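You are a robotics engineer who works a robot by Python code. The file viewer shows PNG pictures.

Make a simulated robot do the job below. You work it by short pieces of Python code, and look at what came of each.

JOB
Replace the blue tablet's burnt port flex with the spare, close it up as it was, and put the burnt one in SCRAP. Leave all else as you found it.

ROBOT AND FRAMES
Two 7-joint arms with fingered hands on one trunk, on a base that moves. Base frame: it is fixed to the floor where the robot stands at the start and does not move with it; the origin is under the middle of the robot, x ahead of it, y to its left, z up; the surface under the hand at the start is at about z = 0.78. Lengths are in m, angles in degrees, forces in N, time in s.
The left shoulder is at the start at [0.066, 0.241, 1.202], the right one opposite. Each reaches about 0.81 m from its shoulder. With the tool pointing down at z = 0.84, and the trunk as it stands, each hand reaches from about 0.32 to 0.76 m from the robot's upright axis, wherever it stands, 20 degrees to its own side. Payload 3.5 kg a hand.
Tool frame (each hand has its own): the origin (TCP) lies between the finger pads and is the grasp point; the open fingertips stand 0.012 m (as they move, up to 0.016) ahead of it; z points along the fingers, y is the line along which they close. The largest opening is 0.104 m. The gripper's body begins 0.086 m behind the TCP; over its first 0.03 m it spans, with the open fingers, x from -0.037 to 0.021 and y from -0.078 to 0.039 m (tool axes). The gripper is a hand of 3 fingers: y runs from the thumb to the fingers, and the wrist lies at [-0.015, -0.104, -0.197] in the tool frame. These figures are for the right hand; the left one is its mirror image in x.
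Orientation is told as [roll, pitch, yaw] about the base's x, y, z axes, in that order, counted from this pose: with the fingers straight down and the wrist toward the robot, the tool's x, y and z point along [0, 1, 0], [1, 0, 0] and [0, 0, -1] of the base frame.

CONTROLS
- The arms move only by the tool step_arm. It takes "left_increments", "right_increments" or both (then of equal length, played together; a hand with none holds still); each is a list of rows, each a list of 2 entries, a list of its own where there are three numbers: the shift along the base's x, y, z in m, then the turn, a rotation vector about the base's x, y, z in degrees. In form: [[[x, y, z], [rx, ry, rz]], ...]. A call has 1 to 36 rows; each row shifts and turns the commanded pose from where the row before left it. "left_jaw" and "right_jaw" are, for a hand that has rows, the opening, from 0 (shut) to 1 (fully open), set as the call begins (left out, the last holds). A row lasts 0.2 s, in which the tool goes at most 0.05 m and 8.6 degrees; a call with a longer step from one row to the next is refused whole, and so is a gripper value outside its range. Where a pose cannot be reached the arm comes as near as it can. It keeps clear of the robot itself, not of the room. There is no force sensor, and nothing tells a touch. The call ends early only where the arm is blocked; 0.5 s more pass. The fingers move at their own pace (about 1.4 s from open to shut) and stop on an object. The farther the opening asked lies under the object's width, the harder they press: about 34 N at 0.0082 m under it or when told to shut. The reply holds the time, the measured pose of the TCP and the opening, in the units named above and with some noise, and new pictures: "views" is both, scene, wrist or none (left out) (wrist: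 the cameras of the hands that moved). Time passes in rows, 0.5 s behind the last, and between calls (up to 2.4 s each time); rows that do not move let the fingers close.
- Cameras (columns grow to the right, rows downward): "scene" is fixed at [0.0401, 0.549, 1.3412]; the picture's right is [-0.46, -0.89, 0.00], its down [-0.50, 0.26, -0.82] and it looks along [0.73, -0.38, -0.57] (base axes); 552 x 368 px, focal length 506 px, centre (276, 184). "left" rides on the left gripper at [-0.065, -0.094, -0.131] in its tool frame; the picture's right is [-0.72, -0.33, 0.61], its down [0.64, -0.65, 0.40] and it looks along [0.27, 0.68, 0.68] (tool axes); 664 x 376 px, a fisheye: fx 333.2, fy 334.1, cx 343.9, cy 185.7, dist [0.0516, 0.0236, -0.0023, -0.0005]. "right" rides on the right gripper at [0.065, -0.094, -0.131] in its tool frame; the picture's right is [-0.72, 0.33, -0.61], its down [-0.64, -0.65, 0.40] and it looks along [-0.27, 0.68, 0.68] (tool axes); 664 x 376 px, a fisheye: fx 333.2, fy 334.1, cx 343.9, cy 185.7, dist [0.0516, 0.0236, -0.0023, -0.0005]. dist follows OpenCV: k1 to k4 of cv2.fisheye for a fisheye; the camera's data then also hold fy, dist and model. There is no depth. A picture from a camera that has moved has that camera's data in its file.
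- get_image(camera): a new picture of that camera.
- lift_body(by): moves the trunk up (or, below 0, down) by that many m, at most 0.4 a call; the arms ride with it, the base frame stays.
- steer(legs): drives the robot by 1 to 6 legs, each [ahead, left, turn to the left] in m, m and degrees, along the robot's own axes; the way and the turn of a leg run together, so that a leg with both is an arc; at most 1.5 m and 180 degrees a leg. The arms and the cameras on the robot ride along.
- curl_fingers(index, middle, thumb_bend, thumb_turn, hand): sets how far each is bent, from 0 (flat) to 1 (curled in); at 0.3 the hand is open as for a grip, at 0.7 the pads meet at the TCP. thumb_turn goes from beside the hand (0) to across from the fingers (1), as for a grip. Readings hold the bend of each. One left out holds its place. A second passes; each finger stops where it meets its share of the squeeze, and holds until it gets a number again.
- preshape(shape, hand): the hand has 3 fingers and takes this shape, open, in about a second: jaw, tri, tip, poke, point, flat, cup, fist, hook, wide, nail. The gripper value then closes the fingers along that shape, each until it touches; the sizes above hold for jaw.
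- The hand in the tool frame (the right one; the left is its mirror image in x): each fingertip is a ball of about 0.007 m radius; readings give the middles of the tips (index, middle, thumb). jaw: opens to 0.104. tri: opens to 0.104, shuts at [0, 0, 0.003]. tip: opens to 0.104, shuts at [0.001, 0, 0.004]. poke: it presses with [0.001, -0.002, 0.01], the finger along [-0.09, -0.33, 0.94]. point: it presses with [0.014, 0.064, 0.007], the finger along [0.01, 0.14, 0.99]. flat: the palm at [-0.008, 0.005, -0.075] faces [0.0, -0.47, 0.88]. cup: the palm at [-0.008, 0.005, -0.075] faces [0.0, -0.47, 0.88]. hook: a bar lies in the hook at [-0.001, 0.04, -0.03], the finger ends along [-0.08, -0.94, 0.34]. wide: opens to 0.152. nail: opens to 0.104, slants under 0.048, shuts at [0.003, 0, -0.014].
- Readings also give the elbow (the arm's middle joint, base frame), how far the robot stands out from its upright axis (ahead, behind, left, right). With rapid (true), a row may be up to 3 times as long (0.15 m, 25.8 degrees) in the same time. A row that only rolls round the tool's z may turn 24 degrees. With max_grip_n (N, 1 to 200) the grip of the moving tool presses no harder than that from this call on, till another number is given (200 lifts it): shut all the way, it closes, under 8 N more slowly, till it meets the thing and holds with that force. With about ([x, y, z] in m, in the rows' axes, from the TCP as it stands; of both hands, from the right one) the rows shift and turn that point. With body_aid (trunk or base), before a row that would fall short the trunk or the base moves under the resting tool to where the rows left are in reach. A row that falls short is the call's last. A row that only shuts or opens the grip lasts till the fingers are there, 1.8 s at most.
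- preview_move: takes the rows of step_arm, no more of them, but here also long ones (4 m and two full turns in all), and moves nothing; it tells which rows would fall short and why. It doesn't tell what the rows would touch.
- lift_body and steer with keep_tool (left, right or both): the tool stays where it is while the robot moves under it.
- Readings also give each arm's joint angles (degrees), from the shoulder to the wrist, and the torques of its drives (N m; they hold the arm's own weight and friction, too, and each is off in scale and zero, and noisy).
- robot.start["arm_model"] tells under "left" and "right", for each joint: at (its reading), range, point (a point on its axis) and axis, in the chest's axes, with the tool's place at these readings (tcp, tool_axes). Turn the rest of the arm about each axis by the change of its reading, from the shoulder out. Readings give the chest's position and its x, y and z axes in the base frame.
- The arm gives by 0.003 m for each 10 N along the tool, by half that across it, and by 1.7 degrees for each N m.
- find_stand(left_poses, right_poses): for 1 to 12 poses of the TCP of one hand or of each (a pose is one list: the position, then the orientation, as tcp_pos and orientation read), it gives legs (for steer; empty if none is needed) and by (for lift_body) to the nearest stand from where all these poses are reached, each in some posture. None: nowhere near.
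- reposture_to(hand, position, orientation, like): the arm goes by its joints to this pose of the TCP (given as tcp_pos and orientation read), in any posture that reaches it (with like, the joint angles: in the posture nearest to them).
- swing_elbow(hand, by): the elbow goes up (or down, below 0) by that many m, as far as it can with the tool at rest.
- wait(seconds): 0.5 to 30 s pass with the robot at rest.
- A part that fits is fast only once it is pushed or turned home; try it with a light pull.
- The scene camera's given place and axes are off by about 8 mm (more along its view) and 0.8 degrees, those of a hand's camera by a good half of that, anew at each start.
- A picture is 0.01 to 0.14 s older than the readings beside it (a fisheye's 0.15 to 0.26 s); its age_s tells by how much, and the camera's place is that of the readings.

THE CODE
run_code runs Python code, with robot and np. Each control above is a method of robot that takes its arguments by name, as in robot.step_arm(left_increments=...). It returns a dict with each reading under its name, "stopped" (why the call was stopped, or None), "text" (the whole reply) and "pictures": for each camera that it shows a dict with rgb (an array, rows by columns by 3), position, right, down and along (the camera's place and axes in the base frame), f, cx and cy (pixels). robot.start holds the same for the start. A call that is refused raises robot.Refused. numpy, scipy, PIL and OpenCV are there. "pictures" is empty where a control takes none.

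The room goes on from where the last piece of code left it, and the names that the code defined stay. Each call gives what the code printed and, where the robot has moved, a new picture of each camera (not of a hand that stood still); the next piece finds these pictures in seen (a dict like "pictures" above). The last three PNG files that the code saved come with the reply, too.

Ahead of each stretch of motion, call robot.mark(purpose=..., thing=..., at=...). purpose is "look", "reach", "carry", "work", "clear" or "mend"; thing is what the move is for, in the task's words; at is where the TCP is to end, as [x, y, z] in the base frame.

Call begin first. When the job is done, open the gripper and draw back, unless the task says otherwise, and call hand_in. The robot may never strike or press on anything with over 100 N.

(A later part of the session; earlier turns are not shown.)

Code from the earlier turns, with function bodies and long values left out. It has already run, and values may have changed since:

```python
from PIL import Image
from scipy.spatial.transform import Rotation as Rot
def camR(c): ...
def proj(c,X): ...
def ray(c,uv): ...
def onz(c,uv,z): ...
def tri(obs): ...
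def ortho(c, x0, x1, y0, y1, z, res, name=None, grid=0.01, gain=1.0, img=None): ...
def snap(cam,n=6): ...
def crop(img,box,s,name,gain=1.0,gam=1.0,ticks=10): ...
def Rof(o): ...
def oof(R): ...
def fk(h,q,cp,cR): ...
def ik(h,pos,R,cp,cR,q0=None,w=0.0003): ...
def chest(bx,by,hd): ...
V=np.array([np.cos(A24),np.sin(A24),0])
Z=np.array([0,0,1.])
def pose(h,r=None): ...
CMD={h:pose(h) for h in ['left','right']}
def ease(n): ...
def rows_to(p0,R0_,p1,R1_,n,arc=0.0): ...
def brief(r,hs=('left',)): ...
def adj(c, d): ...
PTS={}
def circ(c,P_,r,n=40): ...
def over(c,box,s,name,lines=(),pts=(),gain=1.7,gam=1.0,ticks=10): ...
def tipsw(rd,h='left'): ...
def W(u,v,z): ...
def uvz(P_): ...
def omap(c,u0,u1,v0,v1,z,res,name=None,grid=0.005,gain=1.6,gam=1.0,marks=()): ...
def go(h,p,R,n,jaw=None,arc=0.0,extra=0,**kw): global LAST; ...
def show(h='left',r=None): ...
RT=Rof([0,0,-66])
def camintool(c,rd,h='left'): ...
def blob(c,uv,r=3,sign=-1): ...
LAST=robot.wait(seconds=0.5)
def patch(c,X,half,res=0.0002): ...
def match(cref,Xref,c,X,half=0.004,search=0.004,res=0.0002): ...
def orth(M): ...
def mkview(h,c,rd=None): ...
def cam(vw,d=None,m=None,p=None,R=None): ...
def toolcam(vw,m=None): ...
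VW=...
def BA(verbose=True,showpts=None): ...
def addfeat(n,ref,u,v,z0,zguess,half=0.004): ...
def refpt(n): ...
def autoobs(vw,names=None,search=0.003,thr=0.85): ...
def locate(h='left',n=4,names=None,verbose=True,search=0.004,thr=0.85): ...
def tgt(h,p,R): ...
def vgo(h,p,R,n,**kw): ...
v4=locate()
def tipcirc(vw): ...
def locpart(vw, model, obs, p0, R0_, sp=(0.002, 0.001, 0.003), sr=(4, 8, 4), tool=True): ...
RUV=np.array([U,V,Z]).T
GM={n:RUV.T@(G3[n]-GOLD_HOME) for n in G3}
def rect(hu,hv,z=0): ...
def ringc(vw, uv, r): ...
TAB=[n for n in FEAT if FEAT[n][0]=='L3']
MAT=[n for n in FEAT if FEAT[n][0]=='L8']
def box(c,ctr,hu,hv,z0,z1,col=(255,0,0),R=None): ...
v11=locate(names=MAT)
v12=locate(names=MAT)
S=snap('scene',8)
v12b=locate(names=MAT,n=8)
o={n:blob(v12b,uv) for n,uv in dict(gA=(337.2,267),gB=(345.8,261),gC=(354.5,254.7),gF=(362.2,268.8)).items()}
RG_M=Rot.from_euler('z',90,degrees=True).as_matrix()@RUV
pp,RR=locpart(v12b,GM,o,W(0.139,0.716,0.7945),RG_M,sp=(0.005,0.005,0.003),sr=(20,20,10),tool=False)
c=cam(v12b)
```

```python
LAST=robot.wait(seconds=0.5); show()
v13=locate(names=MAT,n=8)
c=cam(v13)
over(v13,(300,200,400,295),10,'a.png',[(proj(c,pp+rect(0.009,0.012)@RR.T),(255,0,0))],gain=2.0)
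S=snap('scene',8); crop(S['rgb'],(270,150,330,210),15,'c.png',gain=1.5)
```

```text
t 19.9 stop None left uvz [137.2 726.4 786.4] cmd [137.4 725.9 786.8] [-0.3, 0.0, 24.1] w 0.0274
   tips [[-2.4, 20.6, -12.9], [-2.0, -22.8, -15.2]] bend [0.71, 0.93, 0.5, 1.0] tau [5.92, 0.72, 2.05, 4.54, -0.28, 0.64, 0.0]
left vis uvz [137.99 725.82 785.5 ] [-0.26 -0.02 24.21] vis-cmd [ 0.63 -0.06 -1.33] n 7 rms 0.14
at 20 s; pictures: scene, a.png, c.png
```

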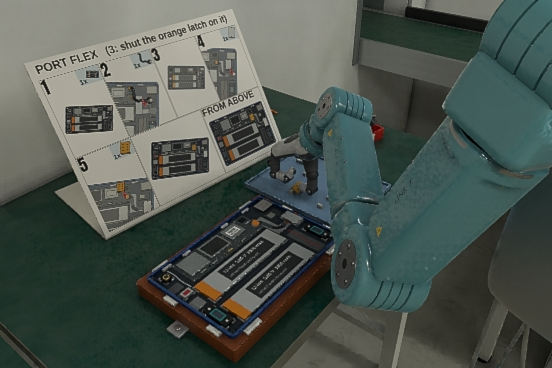

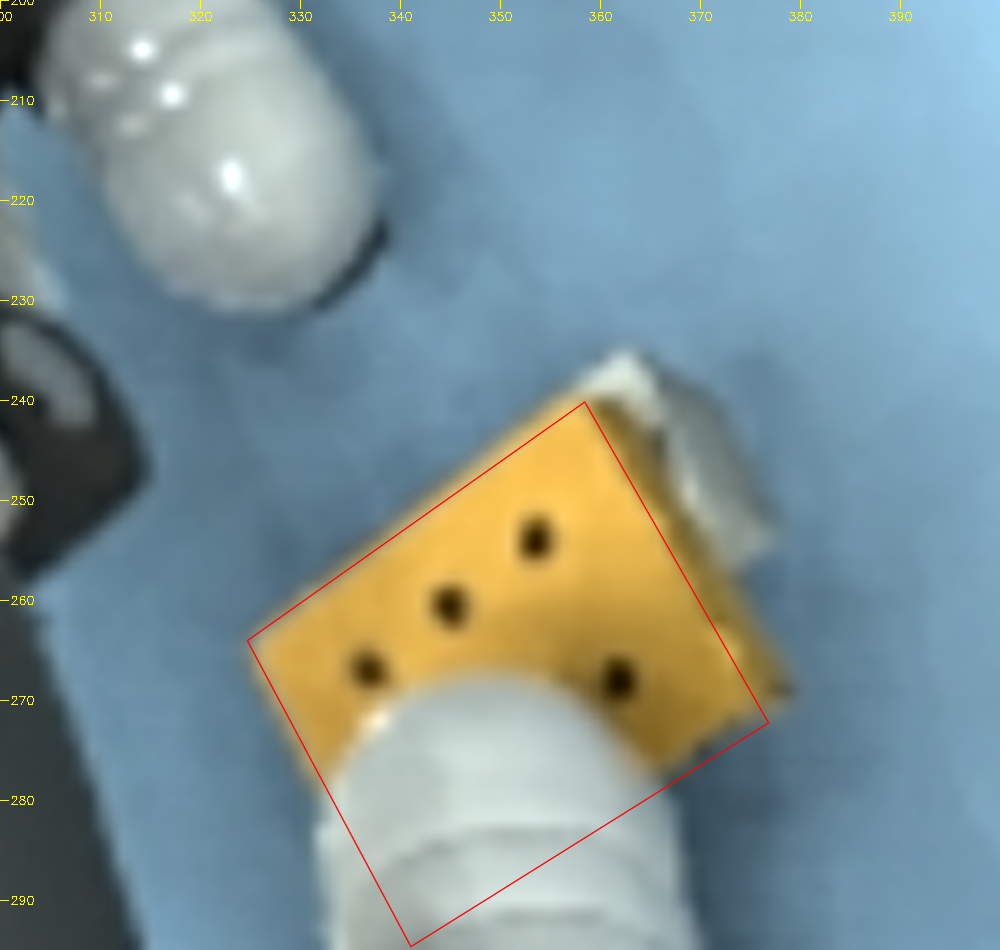

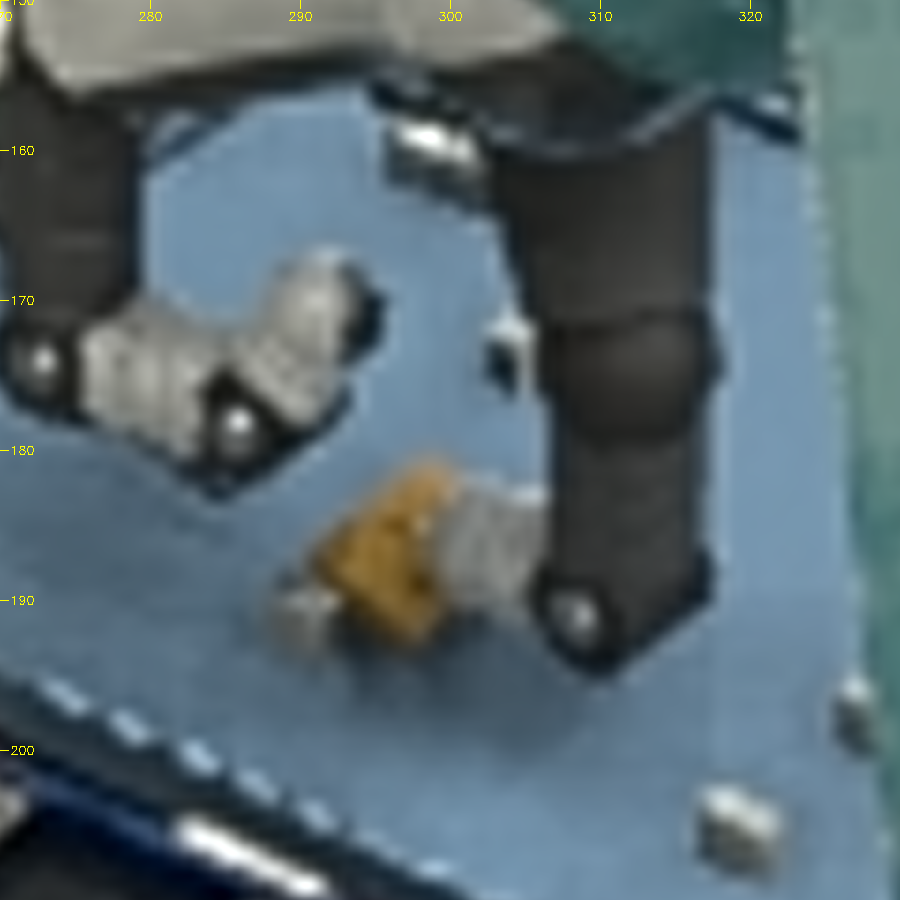

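```python
robot.mark(purpose="mend",thing="gold connector cover, back onto its rests",at=(CMD['left'][0]+0.0065*V).tolist())
go('left',CMD['left'][0]+0.0065*V+0.0005*Z,CMD['left'][1],5,extra=1)
v14=locate(names=MAT,n=8)
c=cam(v14)
over(v14,(300,200,400,295),10,'a.png',box(c,PTS['rb'],0.0022,0.0045,0.791,0.783)+box(c,PTS['ra'],0.0022,0.0045,0.791,0.783),gain=2.0)
S=snap('scene',8); crop(S['rgb'],(270,150,330,210),15,'c.png',gain=1.5)
```

```text
t 21.6 stop None left uvz [137.4 731.5 786.7] cmd [137.4 732.4 787.3] [-0.3, 0.0, 24.1] w 0.0274
   tips [[-2.4, 20.6, -12.9], [-2.0, -22.8, -15.2]] bend [0.71, 0.93, 0.5, 1.0] tau [6.17, 0.65, 1.84, 4.54, -0.4, 0.51, 0.07]
left vis uvz [137.99 731.98 785.74] [-0.28 -0.05 24.18] vis-cmd [ 0.63 -0.4  -1.59] n 7 rms 0.15
at 22 s; pictures: scene, left, a.png, c.png
```

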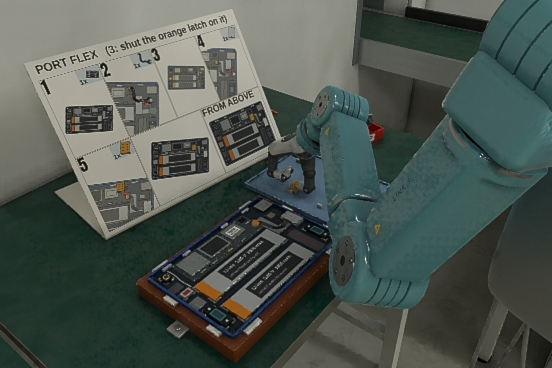

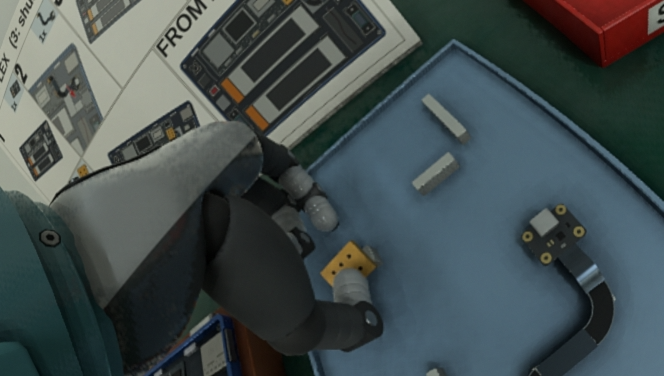

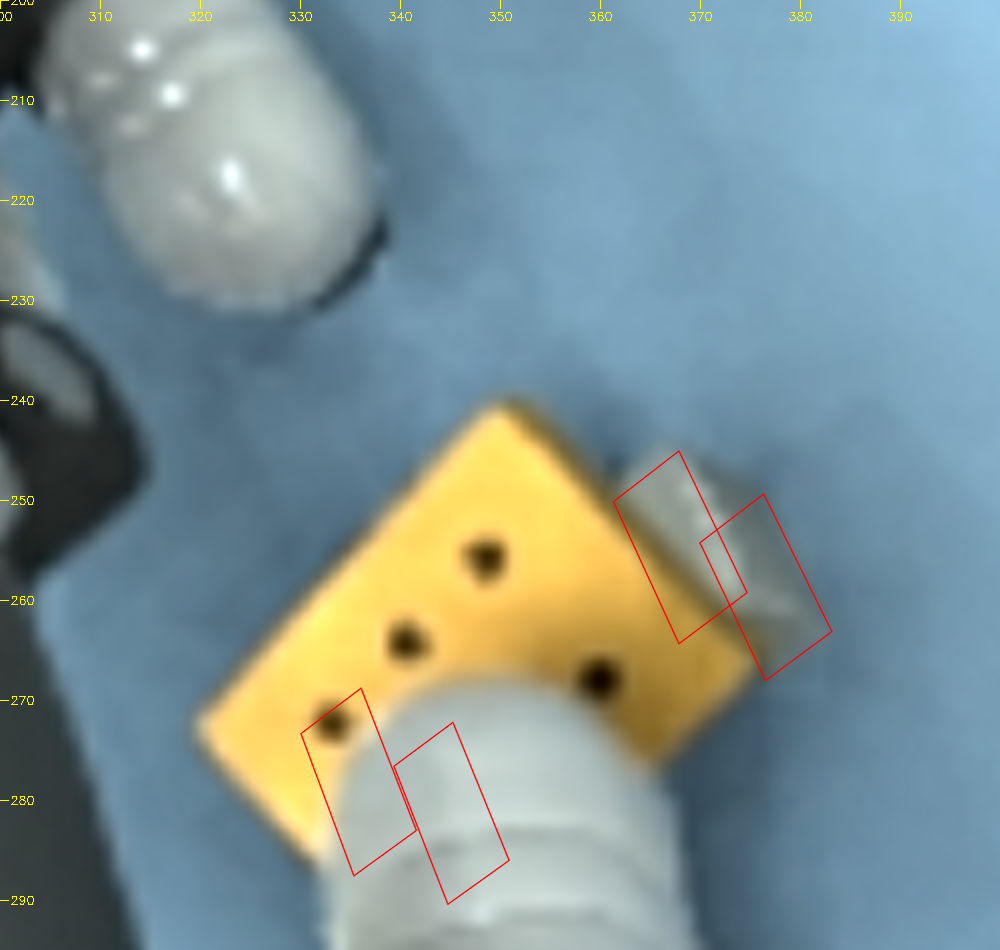

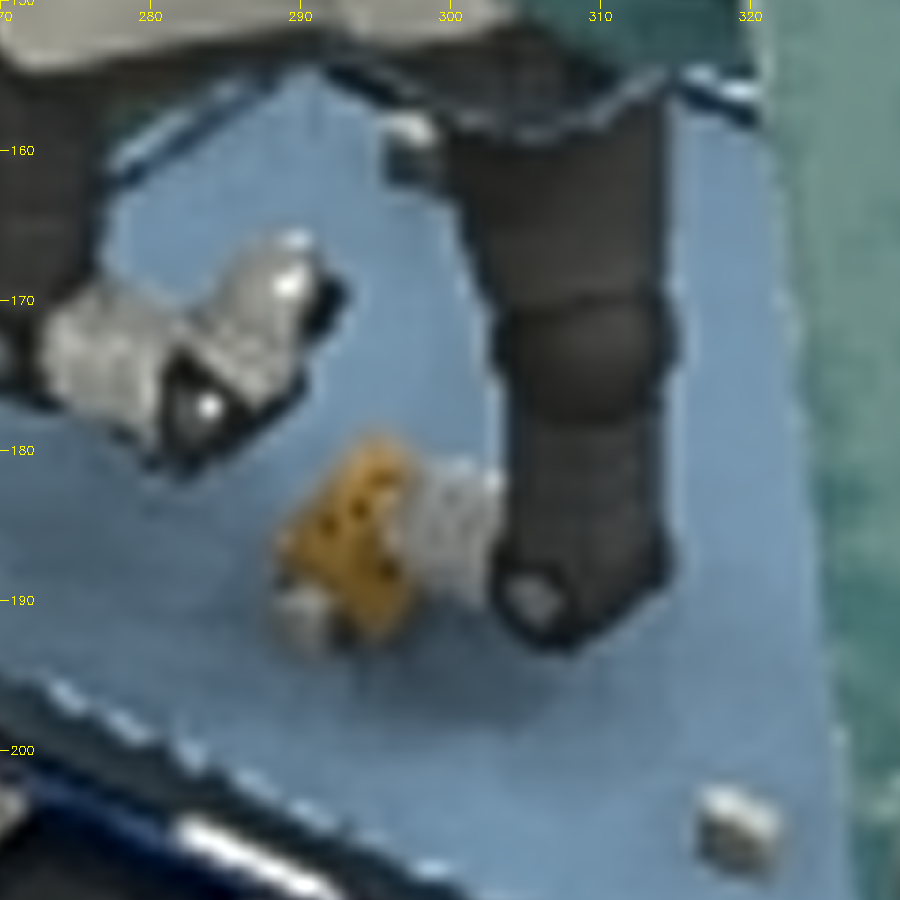

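```python
o={n:blob(v14,uv) for n,uv in dict(gA=(333.2,272.3),gB=(340.7,264.2),gC=(348.6,255.8),gF=(359.9,268)).items()}; print(o)
o.update(cFR=(319,272.8),cNR=(349.5,239.7),cNL=(375,266))
pp,RR=locpart(v14,GM,o,W(0.139,0.720,0.7945),RG_M,sp=(0.005,0.005,0.003),sr=(30,40,20),tool=False)
def tellgold(pp,RR,hu=0.009,hv=0.012,hs=0.0036):
    print('ctr',(uvz(pp)*1000).round(1),'normal uvz',uvz(RR[:,2]),'long axis',uvz(RR[:,1]))
    for zz in (0,-hs): print([(uvz(pp+RR@q)*1000).round(1).tolist() for q in rect(hu,hv,zz)[:4]])
tellgold(pp,RR)
c=cam(v14)
over(v14,(300,200,400,295),10,'a.png',[(proj(c,pp+rect(0.009,0.012)@RR.T),(255,0,0)),(proj(c,pp+rect(0.009,0.012,-0.0036)@RR.T),(0,255,0))],gain=1.6)
def tipsv(vw): 
    c=cam(vw); return [(uvz(c['p']+c['R']@np.array(t))*1000).round(1) for t in vw['rd'][vw['h']+'_fingertips']]
print(tipsv(v14))
R=snap('right',10); crop(R['rgb'],(160,0,230,40),14,'b.png',gain=1.5)
```

```text
{'gA': array([333.2279, 272.366 ]), 'gB': array([340.6185, 264.3249]), 'gC': array([348.6384, 255.881 ]), 'gF': array([360.021 , 268.0477])}
part p [714.63 166.4  795.75] rot [ 10.6 -25.5   9.2] rms 0.27 sd [1.  1.4 0.4] [0.3 0.6 0.8]
ctr [138.6 720.5 795.7] normal uvz [ 0.0263 -0.4626  0.8862] long axis [-0.9873 -0.151  -0.0495]
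[[151.9, 714.5, 792.2], [149.1, 730.2, 800.5], [125.4, 726.6, 799.3], [128.2, 710.9, 791.0]]
[[151.8, 716.1, 789.0], [149.0, 731.9, 797.3], [125.3, 728.2, 796.1], [128.1, 712.5, 787.8]]
[array([140.3, 752.6, 798.7]), array([129. , 728.1, 832.9]), array([140. , 709.2, 800.9])]
at 22 s; pictures: a.png, b.png
```

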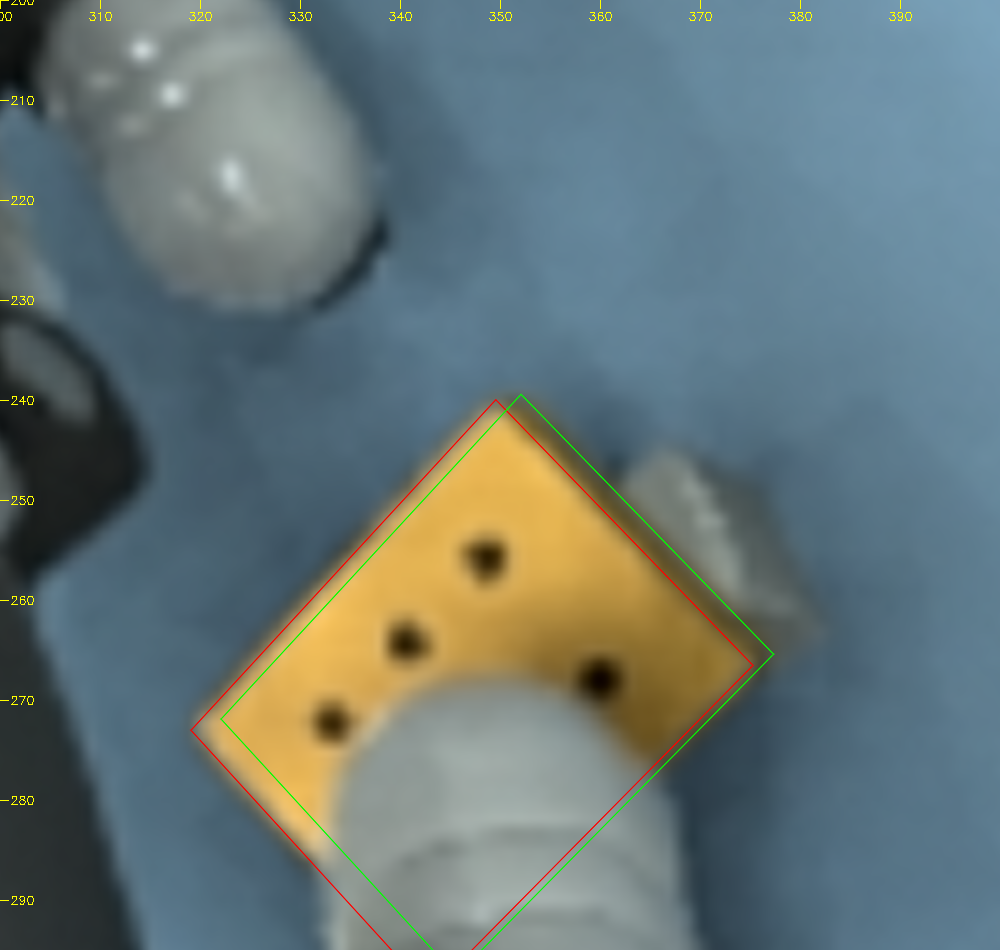

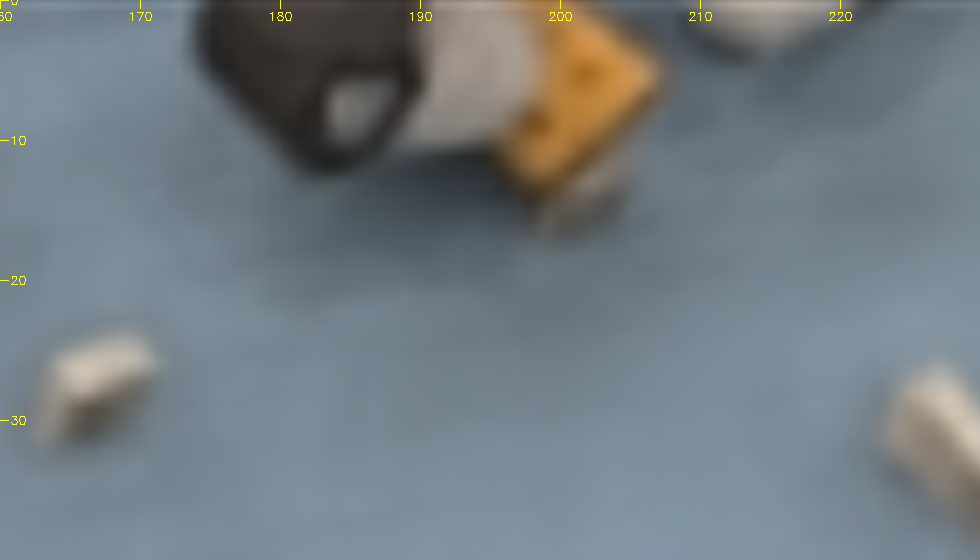

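```python
go('left',CMD['left'][0]-0.0005*V+0.005*Z,CMD['left'][1],4,extra=1)
v15=locate(names=MAT,n=8)
c=cam(v15)
over(v15,(300,200,400,295),10,'a.png',box(c,PTS['rb'],0.0022,0.0045,0.791,0.783)+box(c,PTS['ra'],0.0022,0.0045,0.791,0.783),gain=1.8)
S=snap('scene',8); crop(S['rgb'],(270,150,330,210),15,'c.png',gain=1.5)
```

```text
t 22.9 stop None left uvz [137.4 731.5 791.6] cmd [137.4 731.9 792.3] [-0.3, -0.1, 24.1] w 0.027
   tips [[-2.4, 20.6, -12.9], [-2.0, -22.8, -15.2]] bend [0.71, 0.93, 0.5, 1.0] tau [6.31, 0.9, 2.04, 4.19, -0.24, 0.61, 0.03]
left vis uvz [137.9  731.74 790.63] [-0.32 -0.1  24.19] vis-cmd [ 0.54 -0.14 -1.7 ] n 7 rms 0.12
at 23 s; pictures: scene, left, a.png, c.png
```

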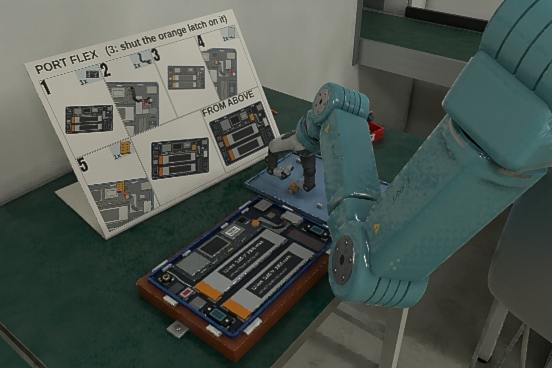

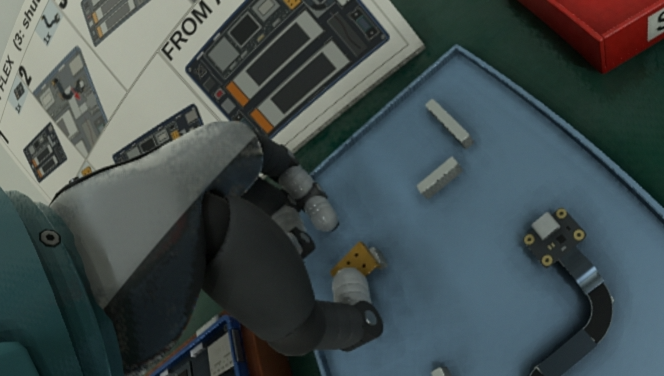

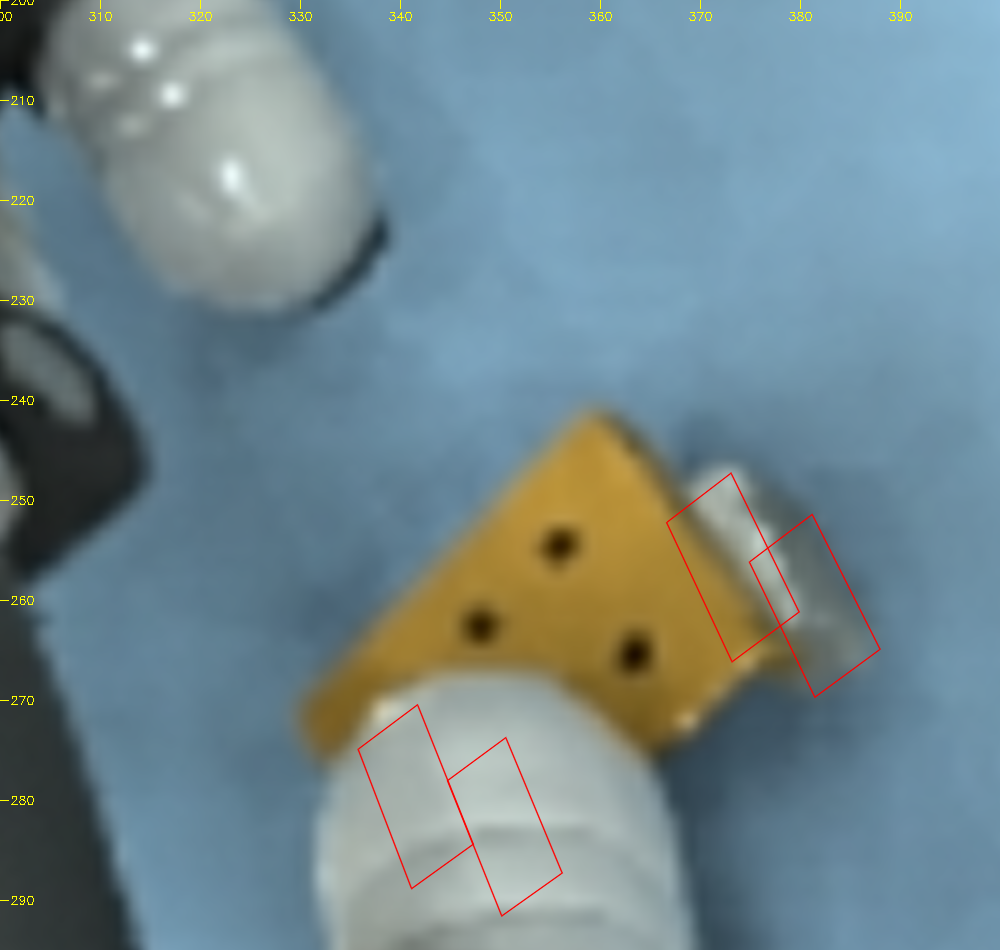

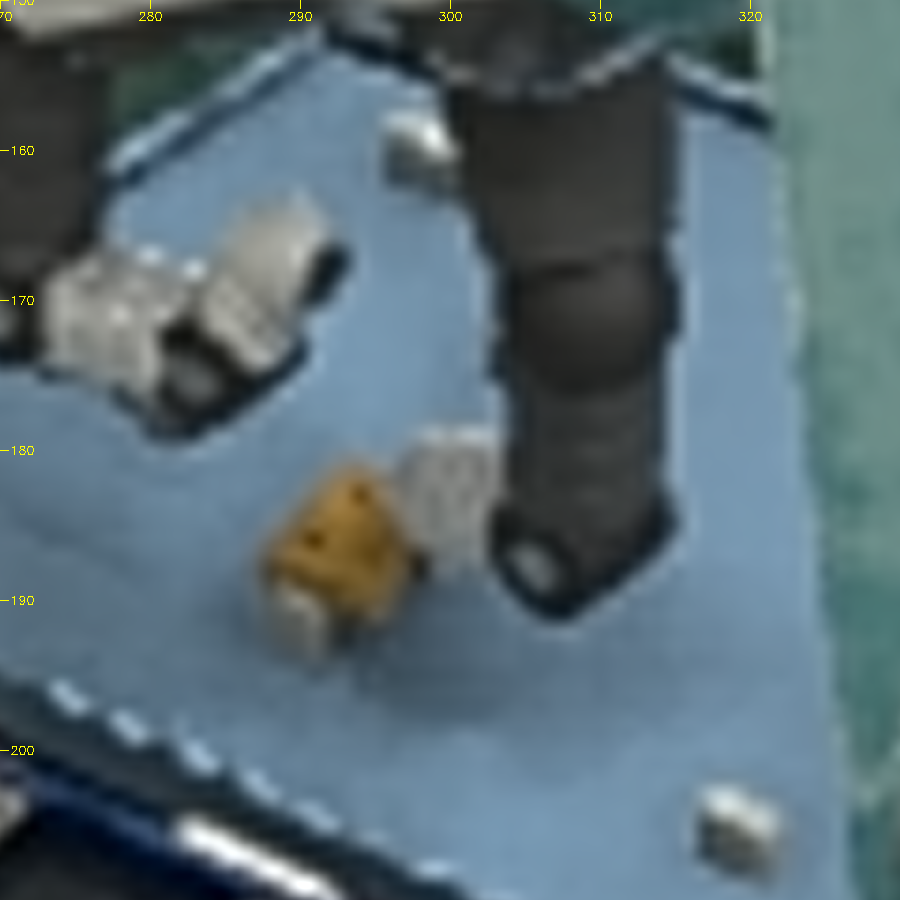

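```python
o={n:blob(v15,uv) for n,uv in dict(gB=(348.1,262.7),gC=(356,254.5),gF=(363.4,265.4)).items()}; print(o)
o.update(cFR=(328.8,271),cNR=(358.8,240.6))
pp,RR=locpart(v15,GM,o,W(0.139,0.722,0.7945),RG_M,sp=(0.005,0.005,0.003),sr=(30,40,20),tool=False); tellgold(pp,RR)
c=cam(v15)
over(v15,(310,220,400,295),12,'a.png',[(proj(c,pp+rect(0.009,0.012)@RR.T),(255,0,0)),(proj(c,pp+rect(0.009,0.012,-0.0036)@RR.T),(0,255,0))],gain=1.9)
print(tipsv(v15))
R=snap('right',10); crop(R['rgb'],(160,0,230,40),14,'b.png',gain=1.5)
```

```text
{'gB': array([348.0921, 262.6378]), 'gC': array([355.9673, 254.537 ]), 'gF': array([363.461 , 265.5281])}
part p [718.13 169.46 791.64] rot [ 2.  -2.4  9.4] rms 0.09 sd [0.9 1.1 0.5] [0.4 0.7 1. ]
ctr [137.3 725.  791.6] normal uvz [ 0.0191 -0.0517  0.9985] long axis [-0.9864 -0.1643  0.0103]
[[150.6, 718.1, 791.0], [147.6, 735.8, 792.0], [124.0, 731.9, 792.3], [126.9, 714.1, 791.3]]
[[150.5, 718.3, 787.4], [147.6, 736.0, 788.4], [123.9, 732.0, 788.7], [126.8, 714.3, 787.7]]
[array([140.2, 752.3, 803.6]), array([128.9, 727.8, 837.8]), array([139.9, 708.9, 805.8])]
at 23 s; pictures: a.png, b.png
```

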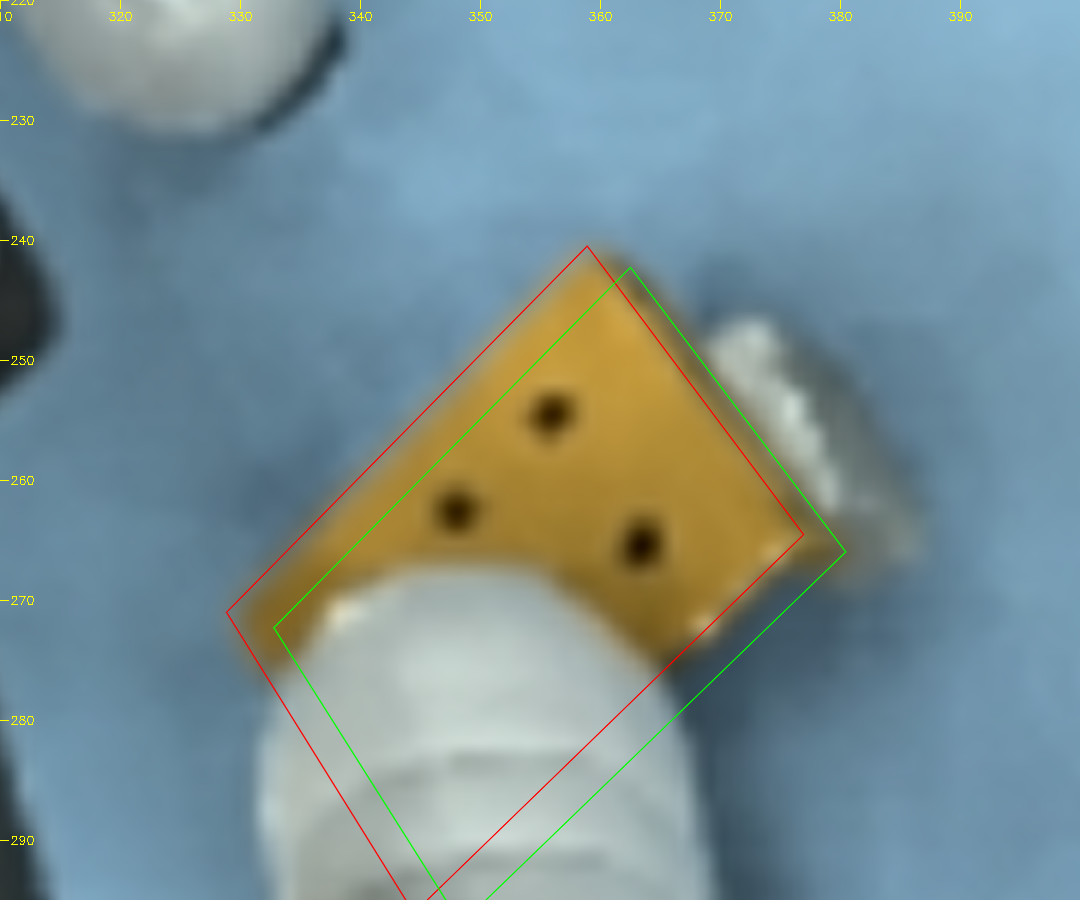

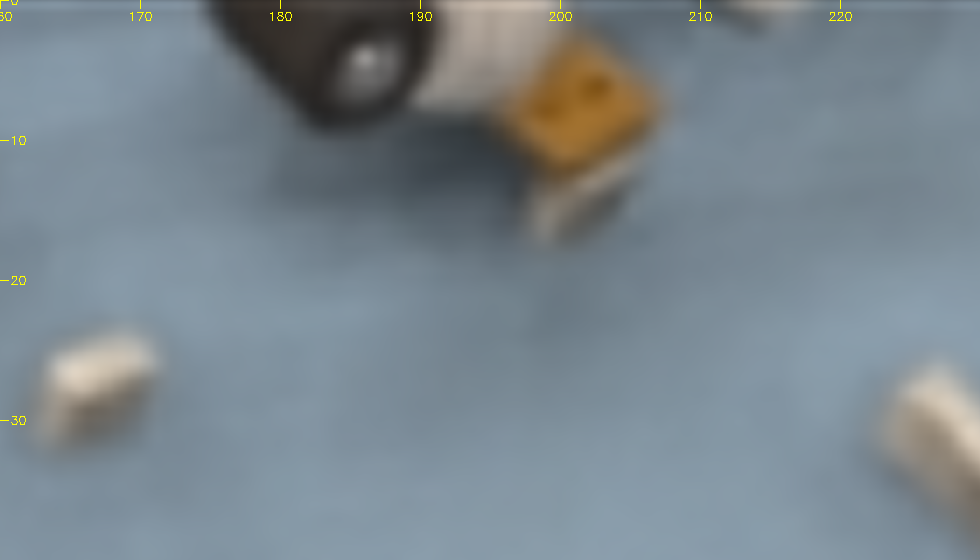

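```python
def multi(vs,u0,u1,v0,v1,z,res,name,cols=2,**kw):
    ims=[omap(cam(VW[v]) if isinstance(v,str) else cam(v),u0,u1,v0,v1,z,res,None,**kw) for v in vs]
    while len(ims)%cols: ims.append(np.zeros_like(ims[0]))
    Image.fromarray(np.vstack([np.hstack(ims[i:i+cols]) for i in range(0,len(ims),cols)])).save(name)
multi(['L4','L2','L1','R0'],0.015,0.070,0.635,0.685,0.8114,0.00008,'a.png',gain=1.9)
for v in ['L4','L2','L1','R0']:
    p=uvz(cam(VW[v])['position']); print(v,p,(p[:2]-[0.05,0.658])/(p[2]-0.81))
crop(v4['rgb'],(325,105,405,195),13,'b.png',gain=2.2)
```

```text
L4 [-0.1021  0.6287  0.9409] [-1.1617 -0.2237]
L2 [-0.0968  0.5625  1.0264] [-0.6784 -0.4412]
L1 [-0.0677  0.5156  1.0711] [-0.4508 -0.5453]
R0 [0.1071 0.4517 1.1543] [ 0.1659 -0.5993]
at 23 s; pictures: a.png, b.png
```

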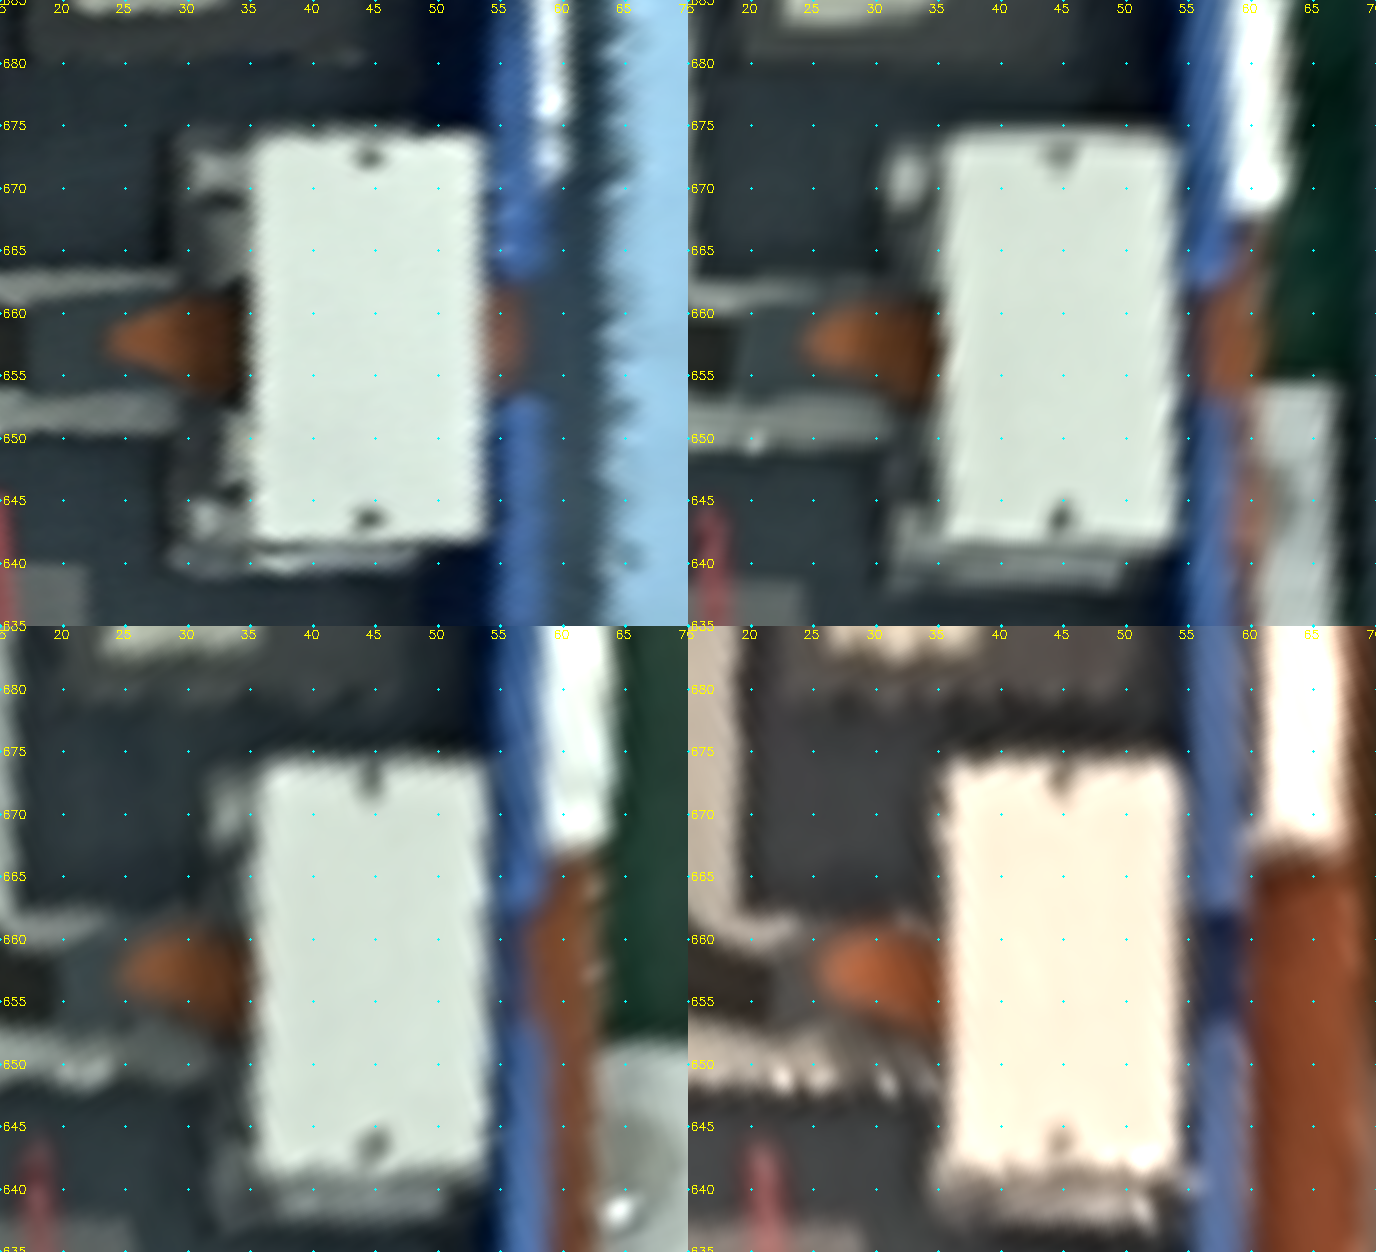

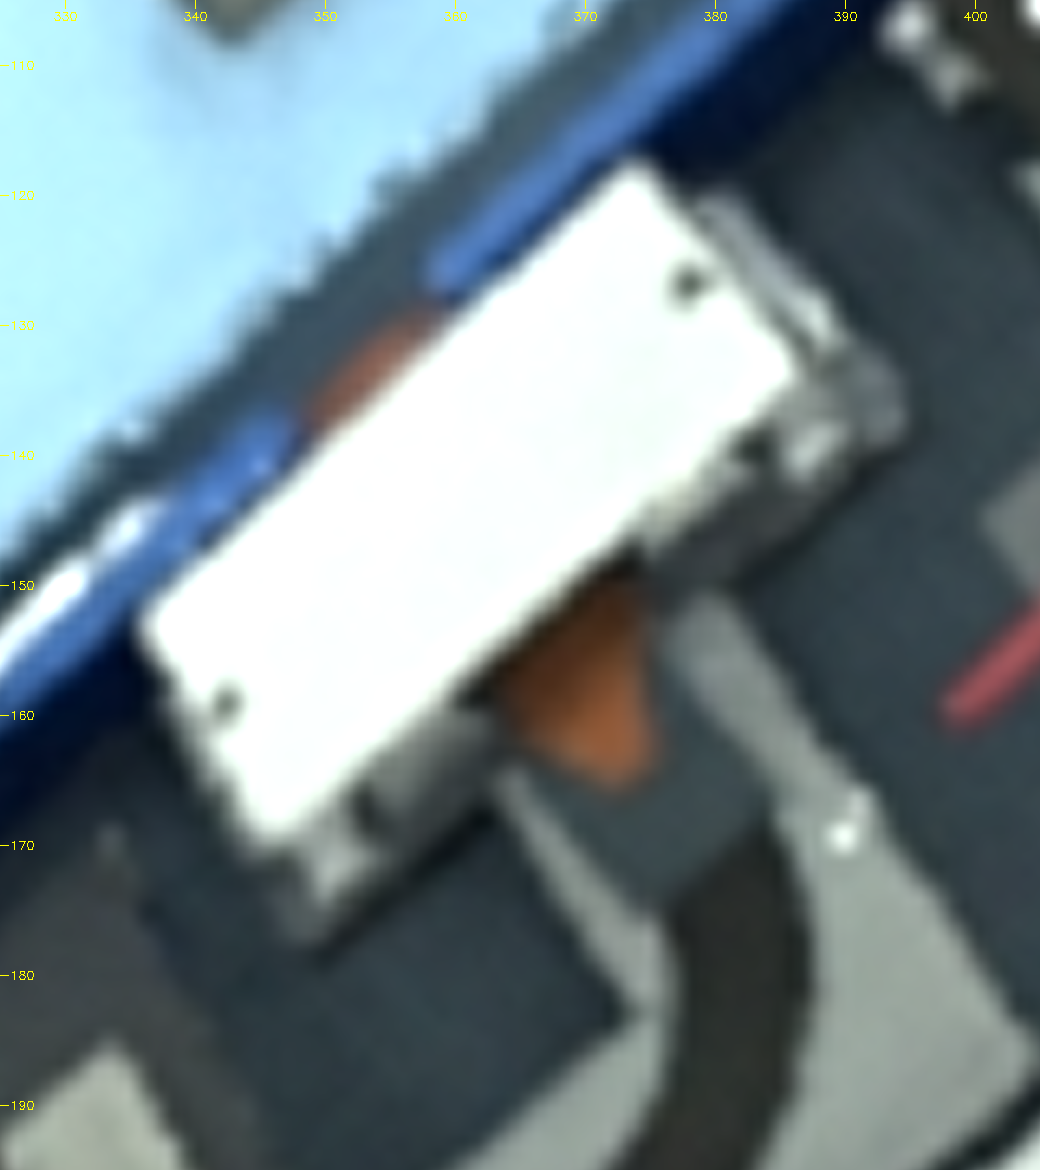

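```python
def path_rows(p0,R0_,p1,R1_,n,c0,c1,r0=0.1,r1=0.9):
    t=np.arange(n+1)/n; s=0.35*t+0.65*(0.5-0.5*np.cos(np.pi*t))
    B=[(1-a)**3*p0+3*(1-a)**2*a*(p0+c0)+3*(1-a)*a*a*(p1+c1)+a**3*p1 for a in s]
    w=np.clip((t-r0)/(r1-r0),0,1); w=0.7*w+0.3*(0.5-0.5*np.cos(np.pi*w))
    rv=Rot.from_matrix(R1_@R0_.T).as_rotvec(degrees=True)
    return [[(B[i+1]-B[i]).tolist(),(rv*(w[i+1]-w[i])).tolist()] for i in range(n)]
def swing(h,p,R,n,c0,c1,jaw=None,extra=1,r0=0.1,r1=0.9,other=None,dry=False,**kw):
    global LAST
    p=np.array(p,float); rows=path_rows(*CMD[h],p,R,n,np.array(c0),np.array(c1),r0,r1)+[[[0,0,0],[0,0,0]]]*extra
    a={h+'_increments':rows}
    if other:
        oh,op,oR,oc0,oc1=other; a[oh+'_increments']=path_rows(*CMD[oh],np.array(op),oR,n,np.array(oc0),np.array(oc1),0,1)+[[[0,0,0],[0,0,0]]]*extra
    if dry:
        for k,rw in a.items():
            Ps=CMD[k.split('_')[0]][0]+np.cumsum([r[0] for r in rw],0); print(k,[(uvz(q)*1000).round(0).astype(int).tolist() for q in Ps]); print('max',max(np.linalg.norm(r[0]) for r in rw),max(np.linalg.norm(r[1]) for r in rw))
        print(robot.preview_move(**a)['text']); return
    if jaw is not None: a[h+'_jaw']=jaw
    r=robot.step_arm(**a,**kw); LAST=r; CMD[h]=(p,R); show(h)
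    if other: CMD[oh]=(np.array(op),oR); show(oh)
    return r
OFF_T=W(0.0005,-0.0004,-0.001)   # vision minus command over the tablet
RT_C=Rot.from_euler('xyz',[-0.1,0,0.12],degrees=True).as_matrix()@RT
pB=W(0.0452,0.6603,0.815)-OFF_T
swing('left',pB,RT_C,16,0.065*Z-0.012*V,0.035*Z,r0=0.12,r1=0.95,dry=True)
```

```text
left_increments [[137, 731, 798], [136, 729, 805], [134, 726, 813], [129, 721, 821], [122, 715, 829], [114, 708, 835], [103, 700, 839], [91, 692, 842], [79, 684, 842], [69, 676, 840], [60, 670, 836], [53, 666, 832], [48, 663, 827], [46, 661, 823], [45, 661, 819], [45, 661, 816], [45, 661, 816]]
max 0.01460648069843571 7.947210854918512
every row is in reach
left fingertips at the last pose, as now bent (base frame): [[0.628, 0.208, 0.828], [0.628, 0.234, 0.862], [0.61, 0.247, 0.83]]
at 23 s; pictures: scene
```

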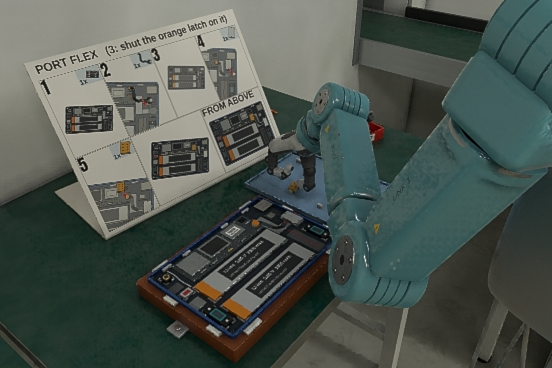

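```python
robot.mark(purpose="reach",thing="silver port bracket of the blue tablet",at=W(0.0452,0.6603,0.804).tolist())
swing('left',pB,RT_C,16,0.065*Z-0.012*V,0.035*Z,r0=0.12,r1=0.95,extra=2)
v16=locate(names=TAB,n=8)
over(v16,(290,190,420,330),8,'a.png',tipcirc(v16),gain=1.9)
omap(cam(v16),0.015,0.070,0.635,0.685,0.8114,0.00006,'b.png',gain=1.9)
```

```text
t 26.6 stop None left uvz [ 45.3 659.6 815. ] cmd [ 44.7 660.7 816. ] [0.2, -0.2, -65.7] w 0.027
   tips [[-2.4, 20.6, -12.9], [-2.0, -22.8, -15.2]] bend [0.71, 0.93, 0.5, 1.0] tau [4.88, 7.47, 5.36, 3.26, 0.37, 0.52, 0.06]
left vis uvz [ 44.93 659.92 814.32] [  0.17  -0.23 -65.84] vis-cmd [ 0.23 -0.78 -1.68] n 9 rms 0.23
at 27 s; pictures: scene, left, a.png, b.png
```

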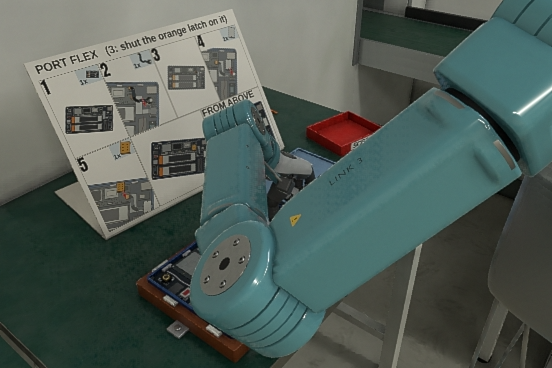

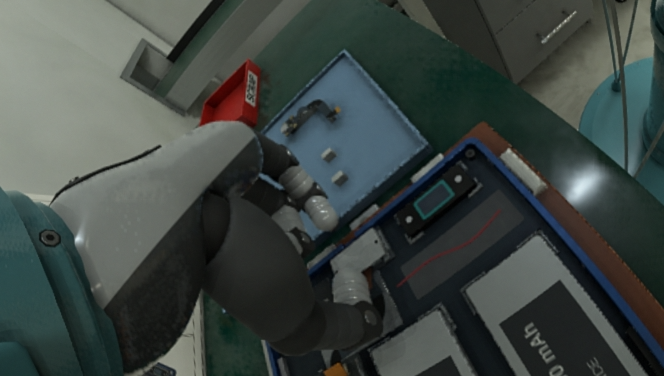

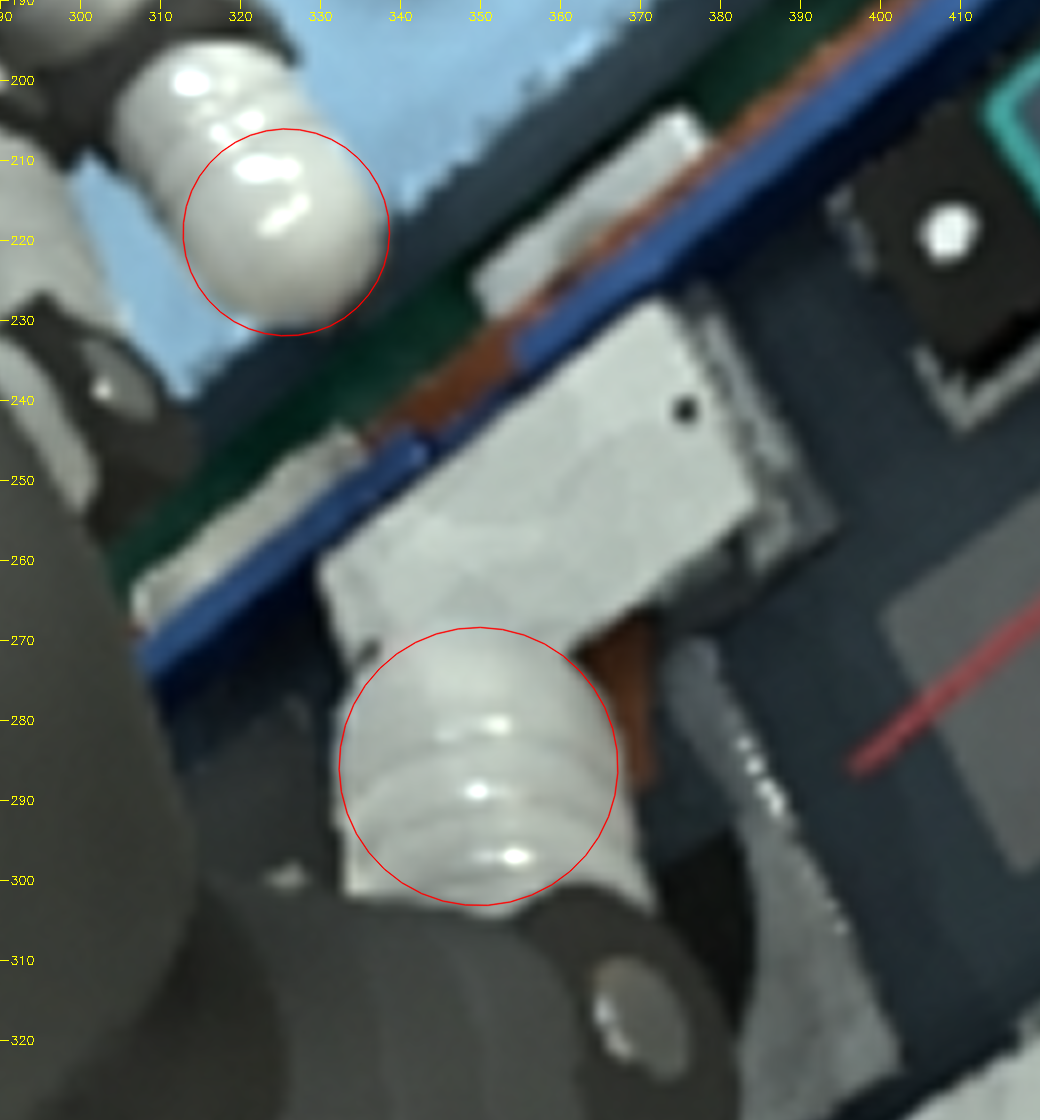

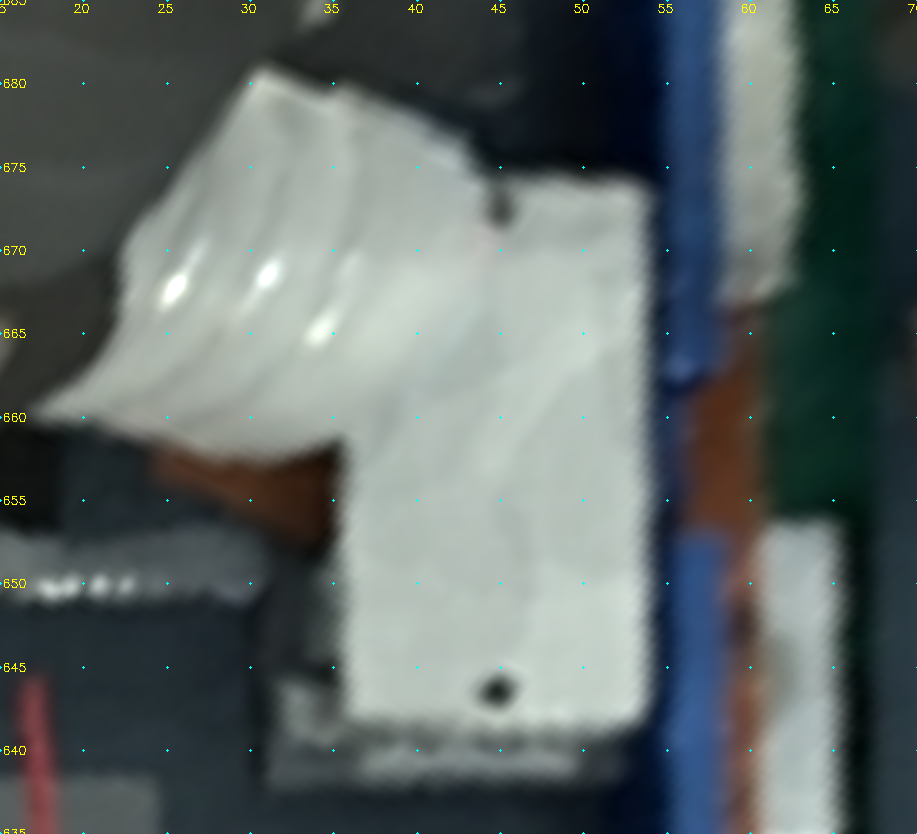

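```python
vgo('left',W(0.0450,0.6602,0.8040),RT,4,jaw=0.185,extra=2)
v17=locate(names=TAB,n=8)
over(v17,(290,190,420,330),8,'a.png',tipcirc(v17),gain=1.9); print(tipsv(v17))
```

```text
t 28.1 stop None left uvz [ 45.9 661.2 804.7] cmd [ 44.8 661.  805.7] [-0.2, 0.3, -66.3] w 0.0197
   tips [[-2.3, 17.2, -14.0], [-2.4, -16.8, -14.7]] bend [0.72, 0.93, 0.5, 1.0] tau [4.54, 7.89, 5.22, 3.13, 0.42, 0.47, 0.06]
left vis uvz [ 45.25 660.64 804.38] [ -0.21   0.22 -66.26] vis-cmd [ 0.48 -0.34 -1.3 ] n 8 rms 0.09
[array([ 62.5, 658.3, 818.3]), array([ 41.8, 670.4, 850.9]), array([ 28.5, 658.4, 819.2])]
at 28 s; pictures: scene, left, a.png
```

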